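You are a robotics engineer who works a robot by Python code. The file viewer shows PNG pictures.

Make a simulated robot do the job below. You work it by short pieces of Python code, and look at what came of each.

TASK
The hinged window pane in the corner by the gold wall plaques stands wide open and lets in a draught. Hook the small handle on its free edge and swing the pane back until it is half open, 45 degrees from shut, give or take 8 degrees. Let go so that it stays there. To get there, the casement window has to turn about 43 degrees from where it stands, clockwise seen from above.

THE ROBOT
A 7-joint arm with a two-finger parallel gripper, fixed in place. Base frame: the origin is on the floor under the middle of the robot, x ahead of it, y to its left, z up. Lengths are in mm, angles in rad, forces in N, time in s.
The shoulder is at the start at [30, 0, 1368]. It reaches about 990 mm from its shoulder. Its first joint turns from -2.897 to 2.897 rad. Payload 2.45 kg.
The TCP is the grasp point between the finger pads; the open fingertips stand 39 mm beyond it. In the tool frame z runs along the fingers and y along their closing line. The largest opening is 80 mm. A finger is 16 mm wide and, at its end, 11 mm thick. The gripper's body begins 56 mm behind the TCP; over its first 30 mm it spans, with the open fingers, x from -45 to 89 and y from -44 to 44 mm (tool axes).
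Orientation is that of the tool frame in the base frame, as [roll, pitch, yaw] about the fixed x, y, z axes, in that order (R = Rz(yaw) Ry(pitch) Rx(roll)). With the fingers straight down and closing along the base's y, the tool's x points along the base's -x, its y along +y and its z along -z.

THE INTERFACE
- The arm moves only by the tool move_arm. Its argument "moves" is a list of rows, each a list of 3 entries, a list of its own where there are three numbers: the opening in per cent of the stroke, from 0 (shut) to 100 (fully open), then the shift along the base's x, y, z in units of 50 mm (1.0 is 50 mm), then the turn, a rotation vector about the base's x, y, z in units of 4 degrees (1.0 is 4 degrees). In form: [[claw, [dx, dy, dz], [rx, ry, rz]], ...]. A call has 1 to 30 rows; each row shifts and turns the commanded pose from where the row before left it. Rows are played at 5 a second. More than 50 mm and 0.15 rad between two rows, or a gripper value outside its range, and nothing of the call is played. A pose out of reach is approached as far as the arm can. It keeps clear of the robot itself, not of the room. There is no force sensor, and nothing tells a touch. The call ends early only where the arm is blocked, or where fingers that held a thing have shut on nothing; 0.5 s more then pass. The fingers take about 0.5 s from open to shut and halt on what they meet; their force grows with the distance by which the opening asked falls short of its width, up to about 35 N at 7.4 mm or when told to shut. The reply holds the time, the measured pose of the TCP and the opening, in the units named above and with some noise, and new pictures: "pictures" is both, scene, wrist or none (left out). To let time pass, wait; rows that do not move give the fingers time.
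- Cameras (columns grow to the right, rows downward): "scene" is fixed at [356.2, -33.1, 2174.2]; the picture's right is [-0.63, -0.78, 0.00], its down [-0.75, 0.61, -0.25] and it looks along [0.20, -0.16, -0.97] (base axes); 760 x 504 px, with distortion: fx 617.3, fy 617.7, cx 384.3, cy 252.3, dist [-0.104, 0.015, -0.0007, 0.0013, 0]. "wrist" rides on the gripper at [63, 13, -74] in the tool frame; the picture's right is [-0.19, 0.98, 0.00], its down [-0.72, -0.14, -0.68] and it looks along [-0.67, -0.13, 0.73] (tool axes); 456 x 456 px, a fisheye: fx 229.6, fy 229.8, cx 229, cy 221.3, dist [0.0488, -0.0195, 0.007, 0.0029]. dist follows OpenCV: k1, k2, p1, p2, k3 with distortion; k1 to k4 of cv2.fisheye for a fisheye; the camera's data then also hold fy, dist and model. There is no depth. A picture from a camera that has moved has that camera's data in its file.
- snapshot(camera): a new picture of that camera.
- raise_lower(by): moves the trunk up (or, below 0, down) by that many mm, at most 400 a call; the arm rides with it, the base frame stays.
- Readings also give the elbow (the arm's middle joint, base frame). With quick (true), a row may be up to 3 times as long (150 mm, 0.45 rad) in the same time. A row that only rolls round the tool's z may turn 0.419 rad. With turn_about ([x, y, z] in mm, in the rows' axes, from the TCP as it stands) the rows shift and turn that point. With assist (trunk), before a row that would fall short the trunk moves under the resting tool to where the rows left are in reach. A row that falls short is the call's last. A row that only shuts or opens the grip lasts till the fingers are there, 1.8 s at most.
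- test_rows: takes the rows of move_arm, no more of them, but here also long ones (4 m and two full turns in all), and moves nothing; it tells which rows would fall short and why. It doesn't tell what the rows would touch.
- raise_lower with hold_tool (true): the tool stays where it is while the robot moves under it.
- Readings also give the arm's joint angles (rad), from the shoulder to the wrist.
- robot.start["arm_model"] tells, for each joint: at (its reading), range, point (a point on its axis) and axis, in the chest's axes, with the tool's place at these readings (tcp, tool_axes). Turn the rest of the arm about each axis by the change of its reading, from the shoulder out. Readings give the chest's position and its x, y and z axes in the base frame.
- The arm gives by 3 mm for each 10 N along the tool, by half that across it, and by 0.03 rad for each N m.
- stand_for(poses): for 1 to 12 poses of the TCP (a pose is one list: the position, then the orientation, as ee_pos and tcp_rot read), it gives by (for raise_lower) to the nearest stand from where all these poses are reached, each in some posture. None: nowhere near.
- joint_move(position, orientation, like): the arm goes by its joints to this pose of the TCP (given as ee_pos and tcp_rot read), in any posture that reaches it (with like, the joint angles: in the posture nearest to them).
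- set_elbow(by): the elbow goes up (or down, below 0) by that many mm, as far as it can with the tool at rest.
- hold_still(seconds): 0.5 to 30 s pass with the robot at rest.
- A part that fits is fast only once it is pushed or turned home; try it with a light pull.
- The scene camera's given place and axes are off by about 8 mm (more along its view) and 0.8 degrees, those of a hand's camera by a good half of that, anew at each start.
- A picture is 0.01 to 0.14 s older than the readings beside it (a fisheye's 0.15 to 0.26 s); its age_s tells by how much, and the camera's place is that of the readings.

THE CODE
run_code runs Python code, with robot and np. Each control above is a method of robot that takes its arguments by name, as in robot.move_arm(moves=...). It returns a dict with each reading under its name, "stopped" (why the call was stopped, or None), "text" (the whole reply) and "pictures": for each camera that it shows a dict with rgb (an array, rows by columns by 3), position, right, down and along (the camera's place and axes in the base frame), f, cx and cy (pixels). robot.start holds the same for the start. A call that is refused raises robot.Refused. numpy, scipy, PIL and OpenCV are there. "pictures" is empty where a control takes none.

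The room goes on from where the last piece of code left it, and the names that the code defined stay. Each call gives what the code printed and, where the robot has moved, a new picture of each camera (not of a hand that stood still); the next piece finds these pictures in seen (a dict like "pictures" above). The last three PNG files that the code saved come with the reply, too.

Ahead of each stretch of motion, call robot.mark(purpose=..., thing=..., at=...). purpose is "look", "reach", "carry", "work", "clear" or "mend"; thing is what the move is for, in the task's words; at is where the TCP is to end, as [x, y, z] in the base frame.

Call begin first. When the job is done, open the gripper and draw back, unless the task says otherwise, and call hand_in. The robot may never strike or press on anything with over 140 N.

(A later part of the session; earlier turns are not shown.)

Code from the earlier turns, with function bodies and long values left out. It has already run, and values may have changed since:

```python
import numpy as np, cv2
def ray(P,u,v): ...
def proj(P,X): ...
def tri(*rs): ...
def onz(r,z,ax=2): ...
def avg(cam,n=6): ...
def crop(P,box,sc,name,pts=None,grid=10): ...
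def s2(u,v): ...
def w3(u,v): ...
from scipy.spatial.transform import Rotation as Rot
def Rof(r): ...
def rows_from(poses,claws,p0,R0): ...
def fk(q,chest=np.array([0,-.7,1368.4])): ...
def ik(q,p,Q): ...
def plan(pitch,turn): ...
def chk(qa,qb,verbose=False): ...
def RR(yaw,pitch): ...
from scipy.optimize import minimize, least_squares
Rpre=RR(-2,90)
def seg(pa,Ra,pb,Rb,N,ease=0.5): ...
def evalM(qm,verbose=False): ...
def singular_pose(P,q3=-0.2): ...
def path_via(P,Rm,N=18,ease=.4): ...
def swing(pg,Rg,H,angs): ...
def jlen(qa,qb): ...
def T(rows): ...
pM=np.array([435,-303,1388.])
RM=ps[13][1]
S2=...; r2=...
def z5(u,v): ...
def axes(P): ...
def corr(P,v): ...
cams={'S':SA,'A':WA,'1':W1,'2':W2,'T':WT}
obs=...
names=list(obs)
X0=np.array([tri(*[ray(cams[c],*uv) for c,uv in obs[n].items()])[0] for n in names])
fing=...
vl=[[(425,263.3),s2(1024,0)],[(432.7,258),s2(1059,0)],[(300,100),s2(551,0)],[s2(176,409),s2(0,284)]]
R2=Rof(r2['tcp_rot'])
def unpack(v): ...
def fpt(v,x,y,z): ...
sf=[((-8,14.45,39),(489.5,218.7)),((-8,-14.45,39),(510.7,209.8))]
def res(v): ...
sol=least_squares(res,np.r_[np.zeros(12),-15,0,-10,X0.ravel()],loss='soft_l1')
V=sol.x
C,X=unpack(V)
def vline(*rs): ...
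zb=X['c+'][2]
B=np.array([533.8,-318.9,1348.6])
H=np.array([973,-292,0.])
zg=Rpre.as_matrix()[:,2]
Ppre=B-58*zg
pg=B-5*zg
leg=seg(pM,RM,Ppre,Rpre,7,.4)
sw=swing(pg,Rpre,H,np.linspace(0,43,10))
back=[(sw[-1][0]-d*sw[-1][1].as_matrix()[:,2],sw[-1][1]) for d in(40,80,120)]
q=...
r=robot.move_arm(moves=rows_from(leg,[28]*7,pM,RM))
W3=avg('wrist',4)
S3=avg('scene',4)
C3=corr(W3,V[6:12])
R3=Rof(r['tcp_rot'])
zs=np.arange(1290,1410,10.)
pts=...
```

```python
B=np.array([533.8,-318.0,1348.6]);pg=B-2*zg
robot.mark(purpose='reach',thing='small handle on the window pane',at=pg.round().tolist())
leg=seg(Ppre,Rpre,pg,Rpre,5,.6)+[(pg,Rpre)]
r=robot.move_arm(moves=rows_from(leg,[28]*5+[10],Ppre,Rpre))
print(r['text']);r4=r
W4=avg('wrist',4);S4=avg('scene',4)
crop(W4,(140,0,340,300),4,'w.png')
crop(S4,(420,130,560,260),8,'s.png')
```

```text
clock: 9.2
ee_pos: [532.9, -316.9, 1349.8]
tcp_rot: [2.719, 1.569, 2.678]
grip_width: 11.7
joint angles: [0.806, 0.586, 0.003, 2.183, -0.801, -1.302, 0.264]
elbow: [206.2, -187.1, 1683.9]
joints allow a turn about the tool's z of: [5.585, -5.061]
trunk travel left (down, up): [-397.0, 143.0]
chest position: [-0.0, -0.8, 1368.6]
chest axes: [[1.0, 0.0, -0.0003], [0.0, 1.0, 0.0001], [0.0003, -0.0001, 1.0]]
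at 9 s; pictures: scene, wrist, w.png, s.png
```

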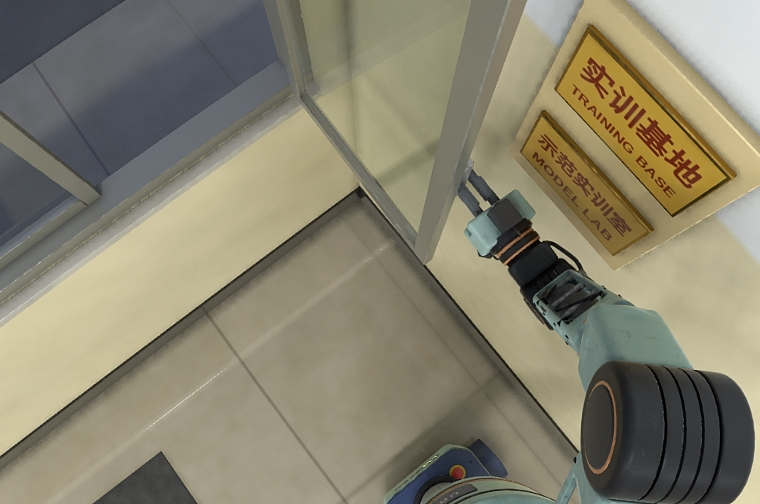

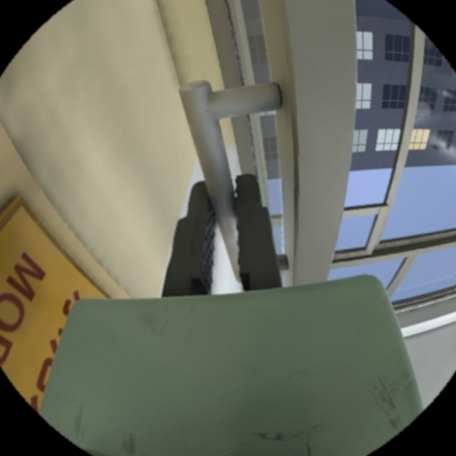

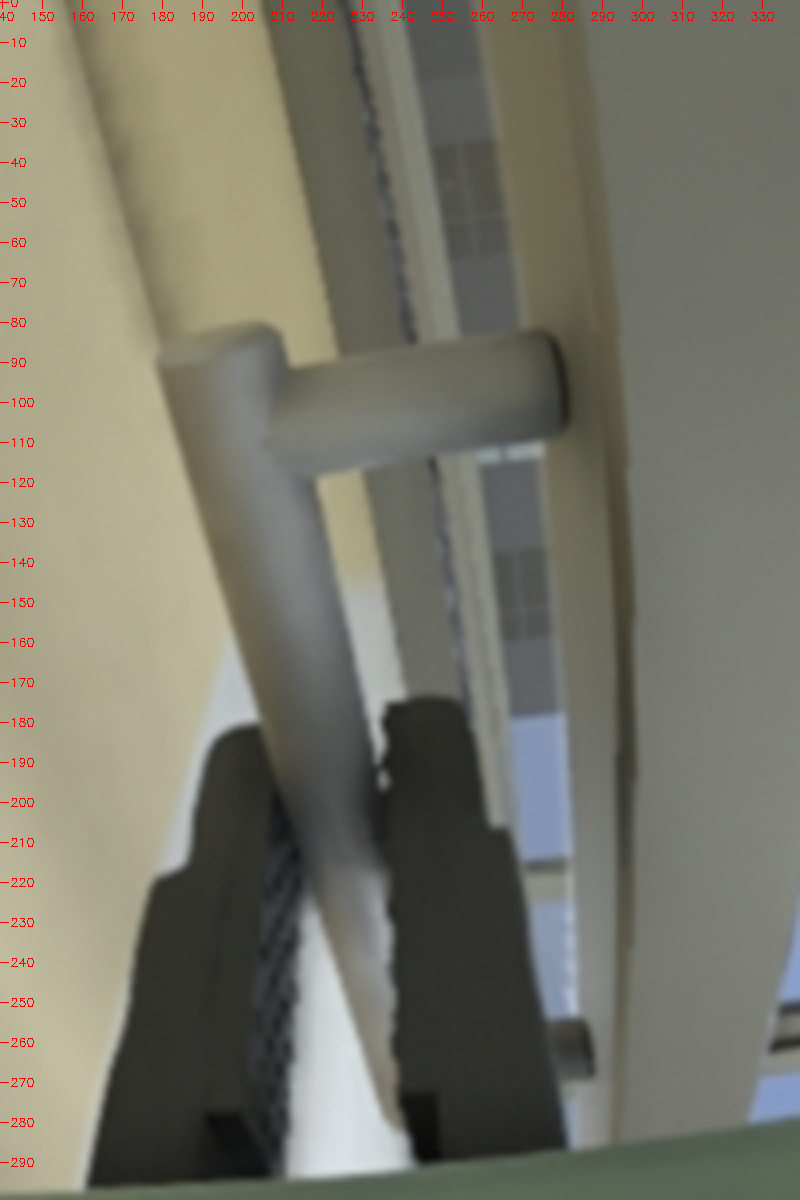

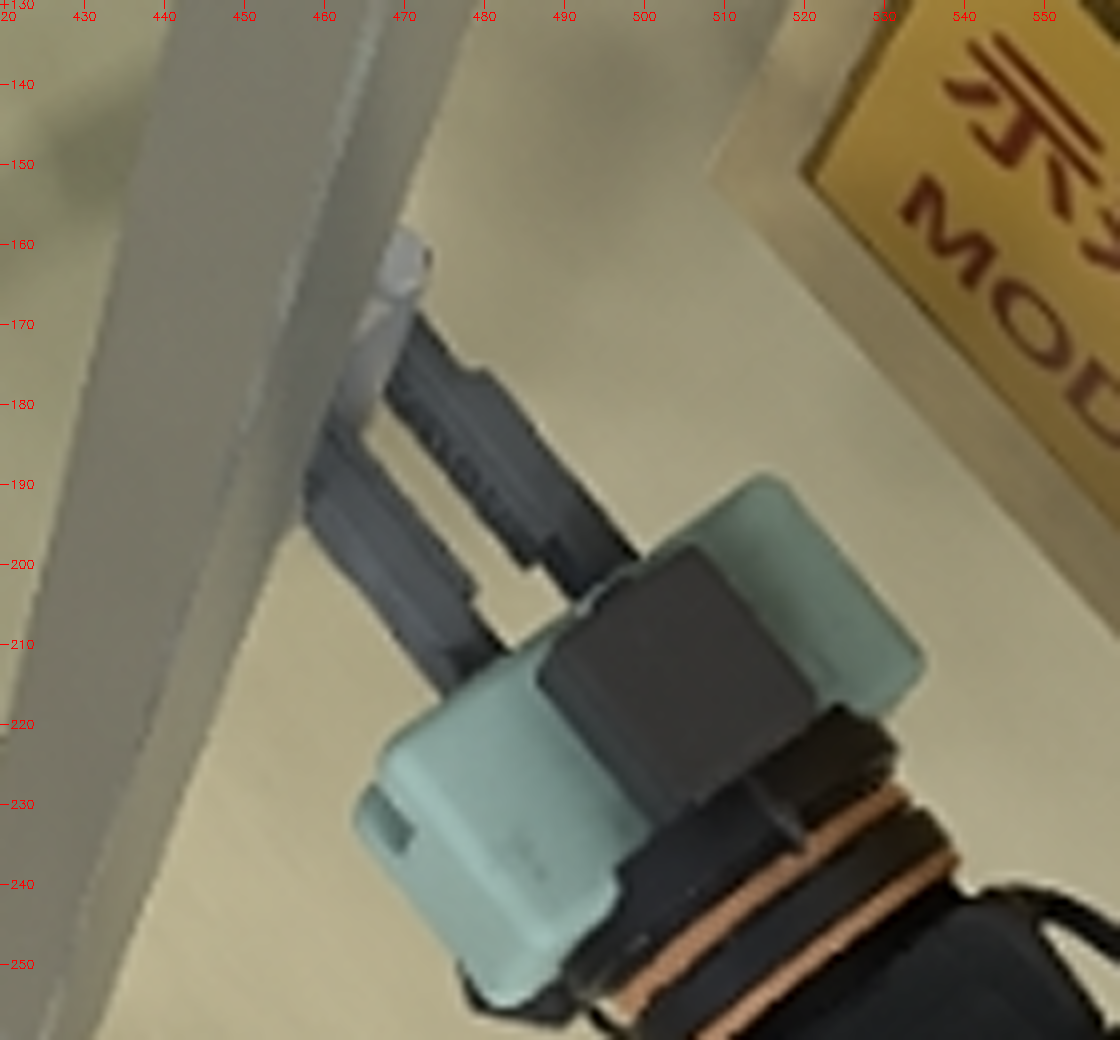

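```python
def eased(a,b,N,e=.6): return [a+(b-a)*((1-np.cos(np.pi*(i+1)/N))/2*e+(1-e)*(i+1)/N) for i in range(N)]
H=np.array([976,-292,0.])
robot.mark(purpose='work',thing='window pane, by its small handle',at=swing(pg,Rpre,H,[43])[0][0].round().tolist())
leg=swing(pg,Rpre,H,eased(0,24,13))
rows=rows_from(leg,[10]*30,pg,Rpre)
t=robot.test_rows(moves=rows)['text'];print(t)
if t.startswith('every'):
    r=robot.move_arm(moves=rows);cmd=leg[-1]
    print(r['text']);r5=r
    print(cmd[0],cmd[1].inv().apply(np.array(r['ee_pos'])-cmd[0]),np.degrees((Rof(r['tcp_rot'])*cmd[1].inv()).as_rotvec()))
    W5=avg('wrist',4);S5=avg('scene',4)
    crop(W5,(140,0,340,300),4,'w.png')
    crop(S5,(250,60,450,340),5,'s.png')
```

```text
every row is in reach
clock: 12.5
ee_pos: [565.6, -138.6, 1347.8]
tcp_rot: [-0.005, 1.564, -0.457]
grip_width: 11.7
joint angles: [0.36, 0.517, 0.25, 2.41, 0.314, -1.398, -0.187]
elbow: [253.1, -72.6, 1702.0]
joints allow a turn about the tool's z of: [5.061, -5.061]
trunk travel left (down, up): [-397.0, 143.0]
chest position: [2.8, -0.5, 1368.7]
chest axes: [[1.0, 0.0, -0.0014], [0.0, 1.0, 0.0007], [0.0014, -0.0007, 1.0]]
[ 559.65745782 -135.01649604 1348.6       ] [ 0.8        -0.615793    6.91202627] [-0.17213816 -0.34928715  0.10230727]
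at 12 s; pictures: scene, wrist, w.png, s.png
```

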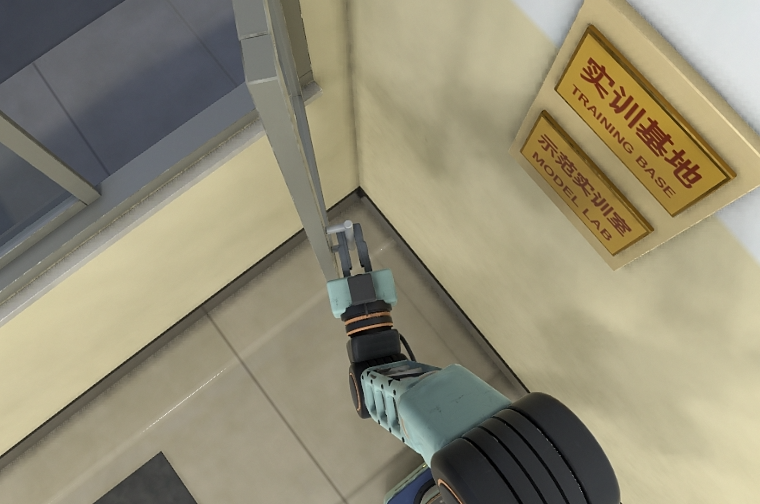

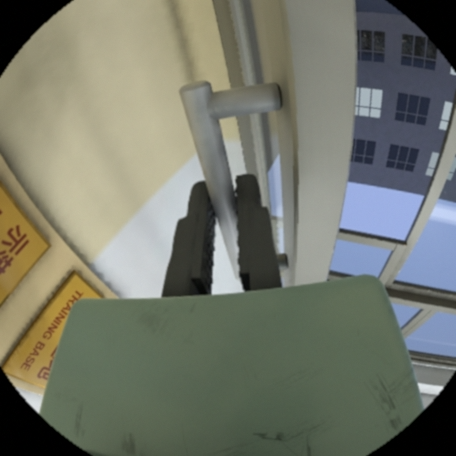

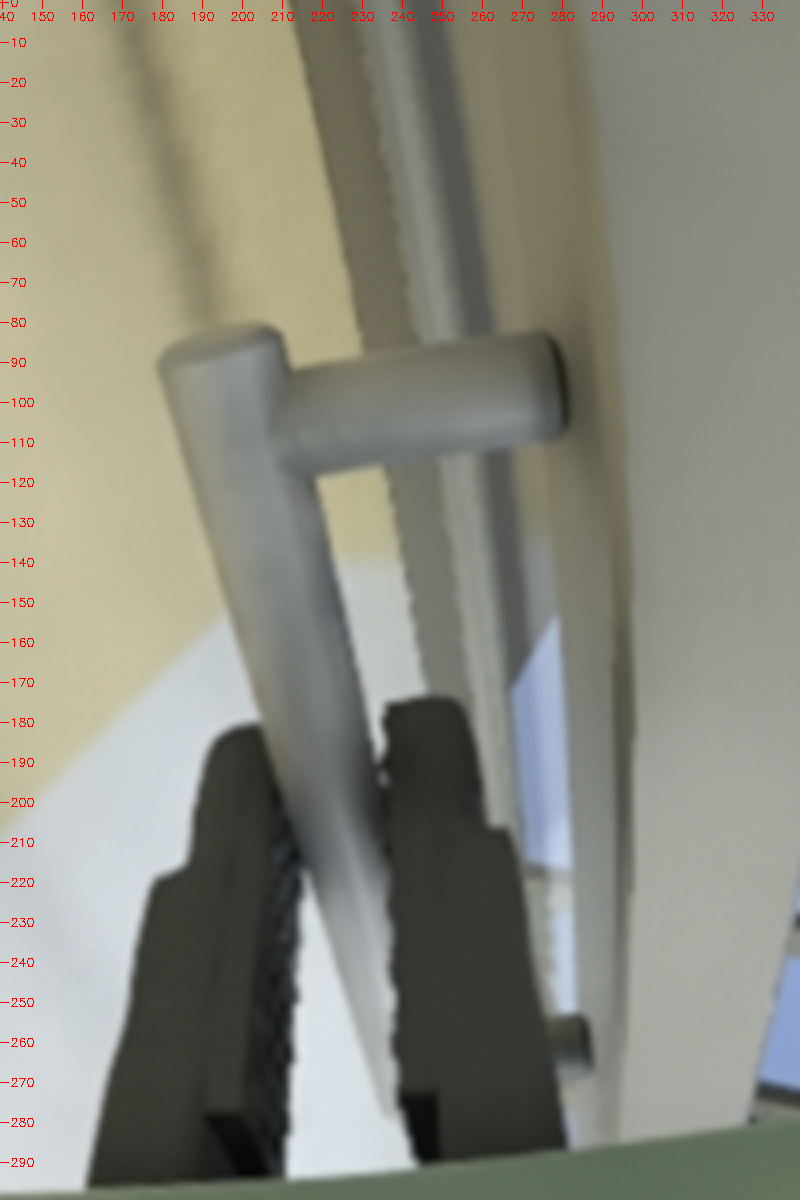

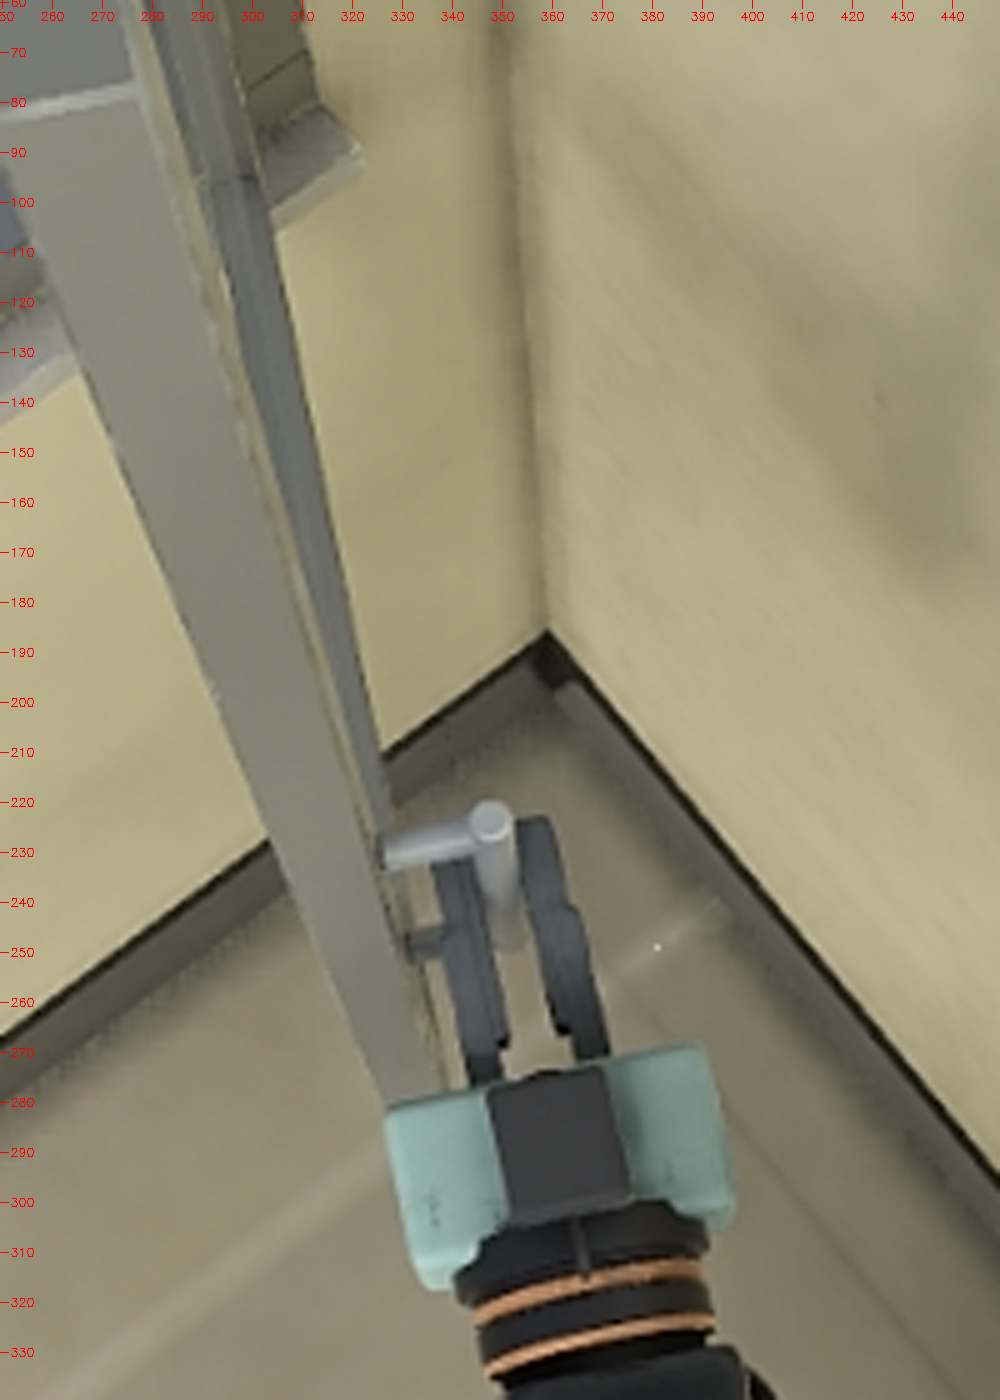

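```python
CS=C['S']
a0=onz(ray(CS,470.7,161),1409.2);a1=onz(ray(CS,347.5,223.5),1409.2)
b0=onz(ray(CS,306.5,92.5),1030);b1=onz(ray(CS,300.5,95),1030)
print(a0,a1,b0,b1)
ang=lambda d:np.degrees(np.arctan2(d[1],d[0]))
th=ang(b1-a1)-ang(b0-a0);print(th)
def centre(p,q,th):
    R=Rot.from_euler('z',th,degrees=True).as_matrix()[:2,:2];return np.linalg.solve(np.eye(2)-R,np.array(q[:2])-R@np.array(p[:2]))
print(centre(a0,a1,th))
y4=ang(Rof(r4['tcp_rot']).as_matrix()[:,2]);y5=ang(Rof(r5['tcp_rot']).as_matrix()[:,2]);print(y4,y5)
for t in(y5-y4,th+.2,-23,-24): print(t,centre(r4['ee_pos'],r5['ee_pos'],t))
f=[onz(ray(CS,*p),100) for p in [(359,185.5),(250,267),s2(0,911)]];print(f,ang(f[2]-f[0]))
f=[onz(ray(CS,*w3(*p)),990) for p in [(868,254),(0,872)]];print(f,ang(f[1]-f[0]))
f=[onz(ray(CS,*p),1030) for p in [(301.5,95.5),(326,211)]];print(f,ang(f[0]-f[1]))
```

```text
[ 533.9 -319.2 1409.2] [ 565.8 -138.3 1409.2] [ 941.3 -296.4 1030. ] [ 944.4 -283.4 1030. ]
-24.17273198135118
[ 972.25193426 -303.23657658]
-2.349092382819876 -25.89768572365772
-23.548593340837844 [ 976.94539177 -306.18880713]
-23.97273198135118 [ 969.159079   -304.76080697]
-23 [ 987.43624932 -308.11281746]
-24 [ 968.66777426 -304.67070229]
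[array([1000.5, -444.1,  100. ]), array([997.9,  33.2, 100. ]), array([ 998.7, 1083.7,  100. ])] 90.06750383257311
[array([1000.6, -287.9,  990. ]), array([1002. ,  439.5,  990. ])] 89.8897250587406
[array([ 942.2, -284.3, 1030. ]), array([ 712.4, -175.3, 1030. ])] -25.37617821752524
at 12 s; pictures: none, as the robot has not moved
```

```python
H=np.array([973,-305.2,0.])
pt=np.array([565.4,-138.4,1348.6]);off=cmd[0]-pt
leg=swing(pt,cmd[1],H,eased(0,19.2,11))
leg=[(p+off*max(0,1-(i+1)/3),Q) for i,(p,Q) in enumerate(leg)]
robot.mark(purpose='work',thing='window pane, by its small handle',at=leg[-1][0].round().tolist())
rows=rows_from(leg,[10]*30,*cmd)
t=robot.test_rows(moves=rows)['text'];print(t)
if t.startswith('every'):
    r=robot.move_arm(moves=rows);cmd=leg[-1]
    print(r['text']);r6=r
    print(cmd[0],cmd[1].inv().apply(np.array(r['ee_pos'])-cmd[0]),np.degrees((Rof(r['tcp_rot'])*cmd[1].inv()).as_rotvec()))
    W6=avg('wrist',4);S6=avg('scene',4)
    def panepts(open_deg):
        P=np.array([[x,-287.8-(x-518.9)*np.tan(np.radians(1.9)),997.9] for x in np.linspace(519,973,14)]+[[518.9,-287.8,z] for z in np.linspace(998,1600,14)]+[[533.8,-318.8,1409.2]])
        return H+Rot.from_euler('z',-(88.1-open_deg),degrees=True).apply(P-H)
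    crop(S6,(130,60,350,320),5,'s.png',pts=proj(CS,panepts(45)))
```

```text
every row is in reach
clock: 15.1
ee_pos: [640.2, -14.0, 1348.4]
tcp_rot: [-1.593, 1.569, -2.379]
grip_width: 11.7
joint angles: [0.051, 0.7, 0.403, 2.011, 0.997, -1.539, -0.534]
elbow: [319.4, 2.8, 1652.3]
joints allow a turn about the tool's z of: [4.014, -2.618]
trunk travel left (down, up): [-397.0, 143.0]
chest position: [1.0, 0.4, 1366.5]
chest axes: [[1.0, 0.0, 0.0001], [0.0, 1.0, -0.0002], [-0.0001, 0.0002, 1.0]]
[ 642.92714817  -13.63197623 1348.6       ] [ 0.2        -2.19442667 -1.660503  ] [-0.07099077  0.07452009  0.16551726]
at 15 s; pictures: scene, wrist, s.png
```

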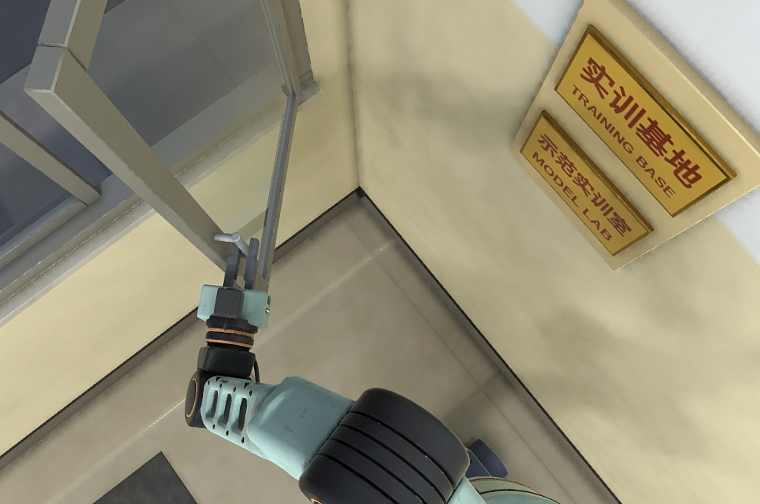

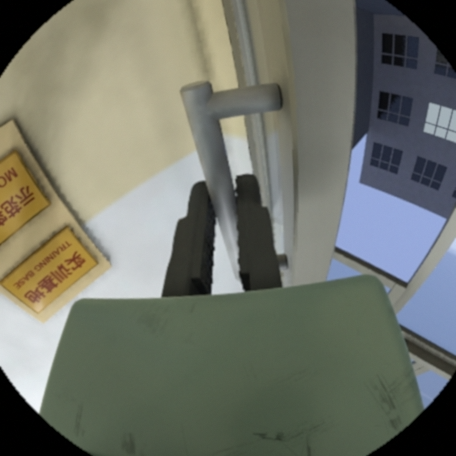

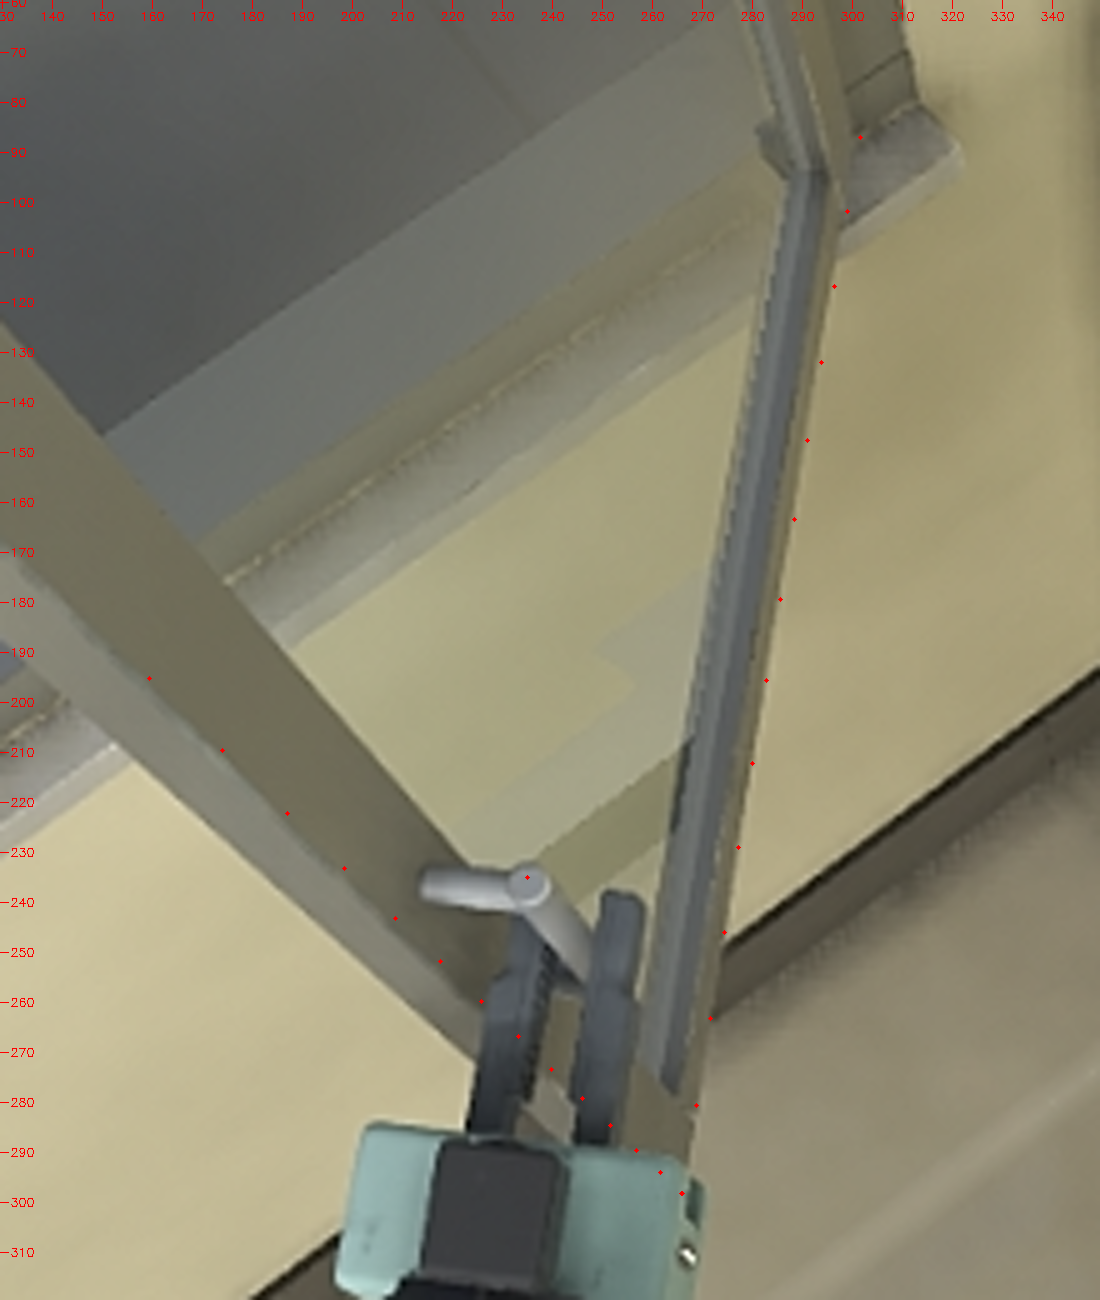

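```python
Q=cmd[1];pe=cmd[0]+Q.apply([0,-3,-130])
robot.mark(purpose='clear',thing='small handle on the window pane',at=pe.round().tolist())
leg=[cmd]+seg(cmd[0],Q,pe,Q,8,.6)
cl=[28 if np.linalg.norm(p-cmd[0])<80 else 100 for p,_ in leg];print(cl)
rows=rows_from(leg,cl,*cmd)
t=robot.test_rows(moves=rows)['text'];print(t)
if t.startswith('every'):
    r=robot.move_arm(moves=rows);cmd=leg[-1];print(r['text'])
    S7=avg('scene',4)
    robot.hold_still(seconds=1.5)
    S8=avg('scene',4)
    print(np.abs(S7['rgb'][:300,:320].astype(float)-S8['rgb'][:300,:320]).mean())
    crop(S7,(130,60,350,320),5,'sc.png',pts=proj(CS,panepts(45)))
    crop(S8,(130,60,350,320),5,'s.png',pts=proj(CS,panepts(45)))
```

```text
[28, 28, 28, 28, 28, 100, 100, 100, 100]
every row is in reach
clock: 17.6
ee_pos: [549.2, 76.2, 1348.4]
tcp_rot: [-2.239, 1.566, -3.028]
grip_width: 79.5
joint angles: [-0.101, 0.661, 0.51, 2.166, 1.21, -1.742, -0.454]
elbow: [302.2, 47.5, 1666.9]
joints allow a turn about the tool's z of: [3.491, -2.618]
trunk travel left (down, up): [-397.0, 143.0]
chest position: [0.7, -0.3, 1369.1]
chest axes: [[1.0, 0.0, -0.0003], [0.0, 1.0, 0.0], [0.0003, 0.0, 1.0]]
0.441
at 19 s; pictures: scene, wrist, sc.png, s.png
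```

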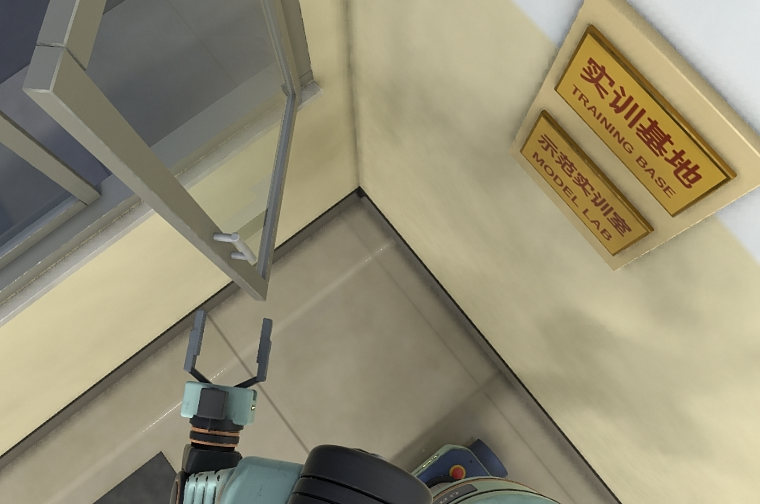

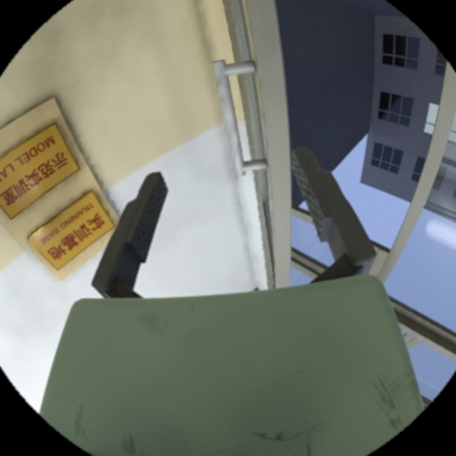

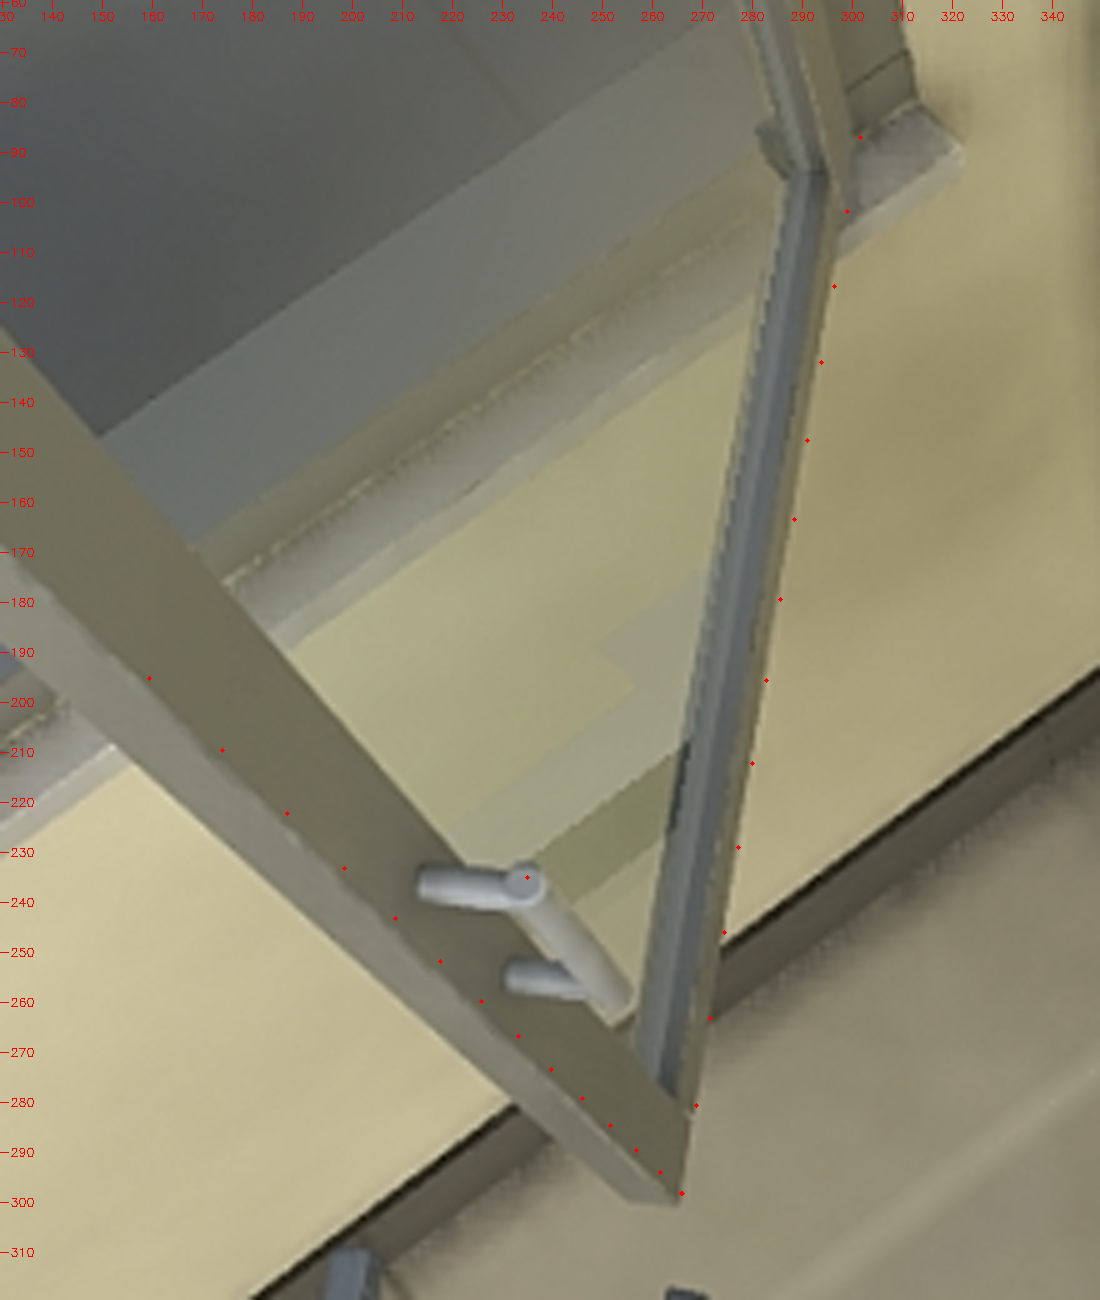

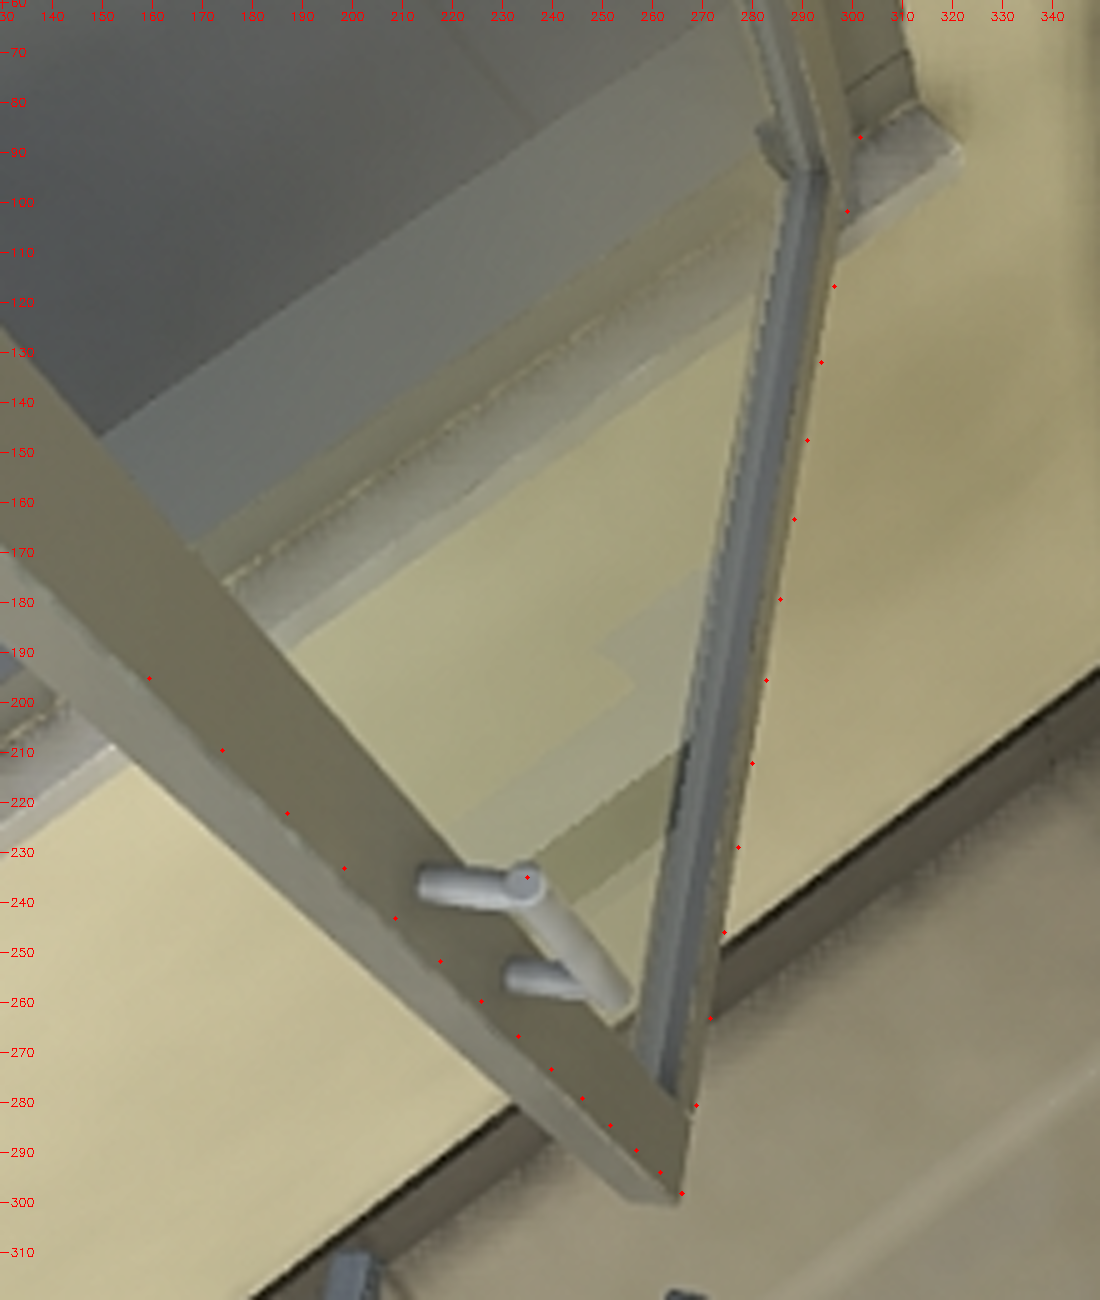

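Request:
hand_in()

```text
Handed in.
```

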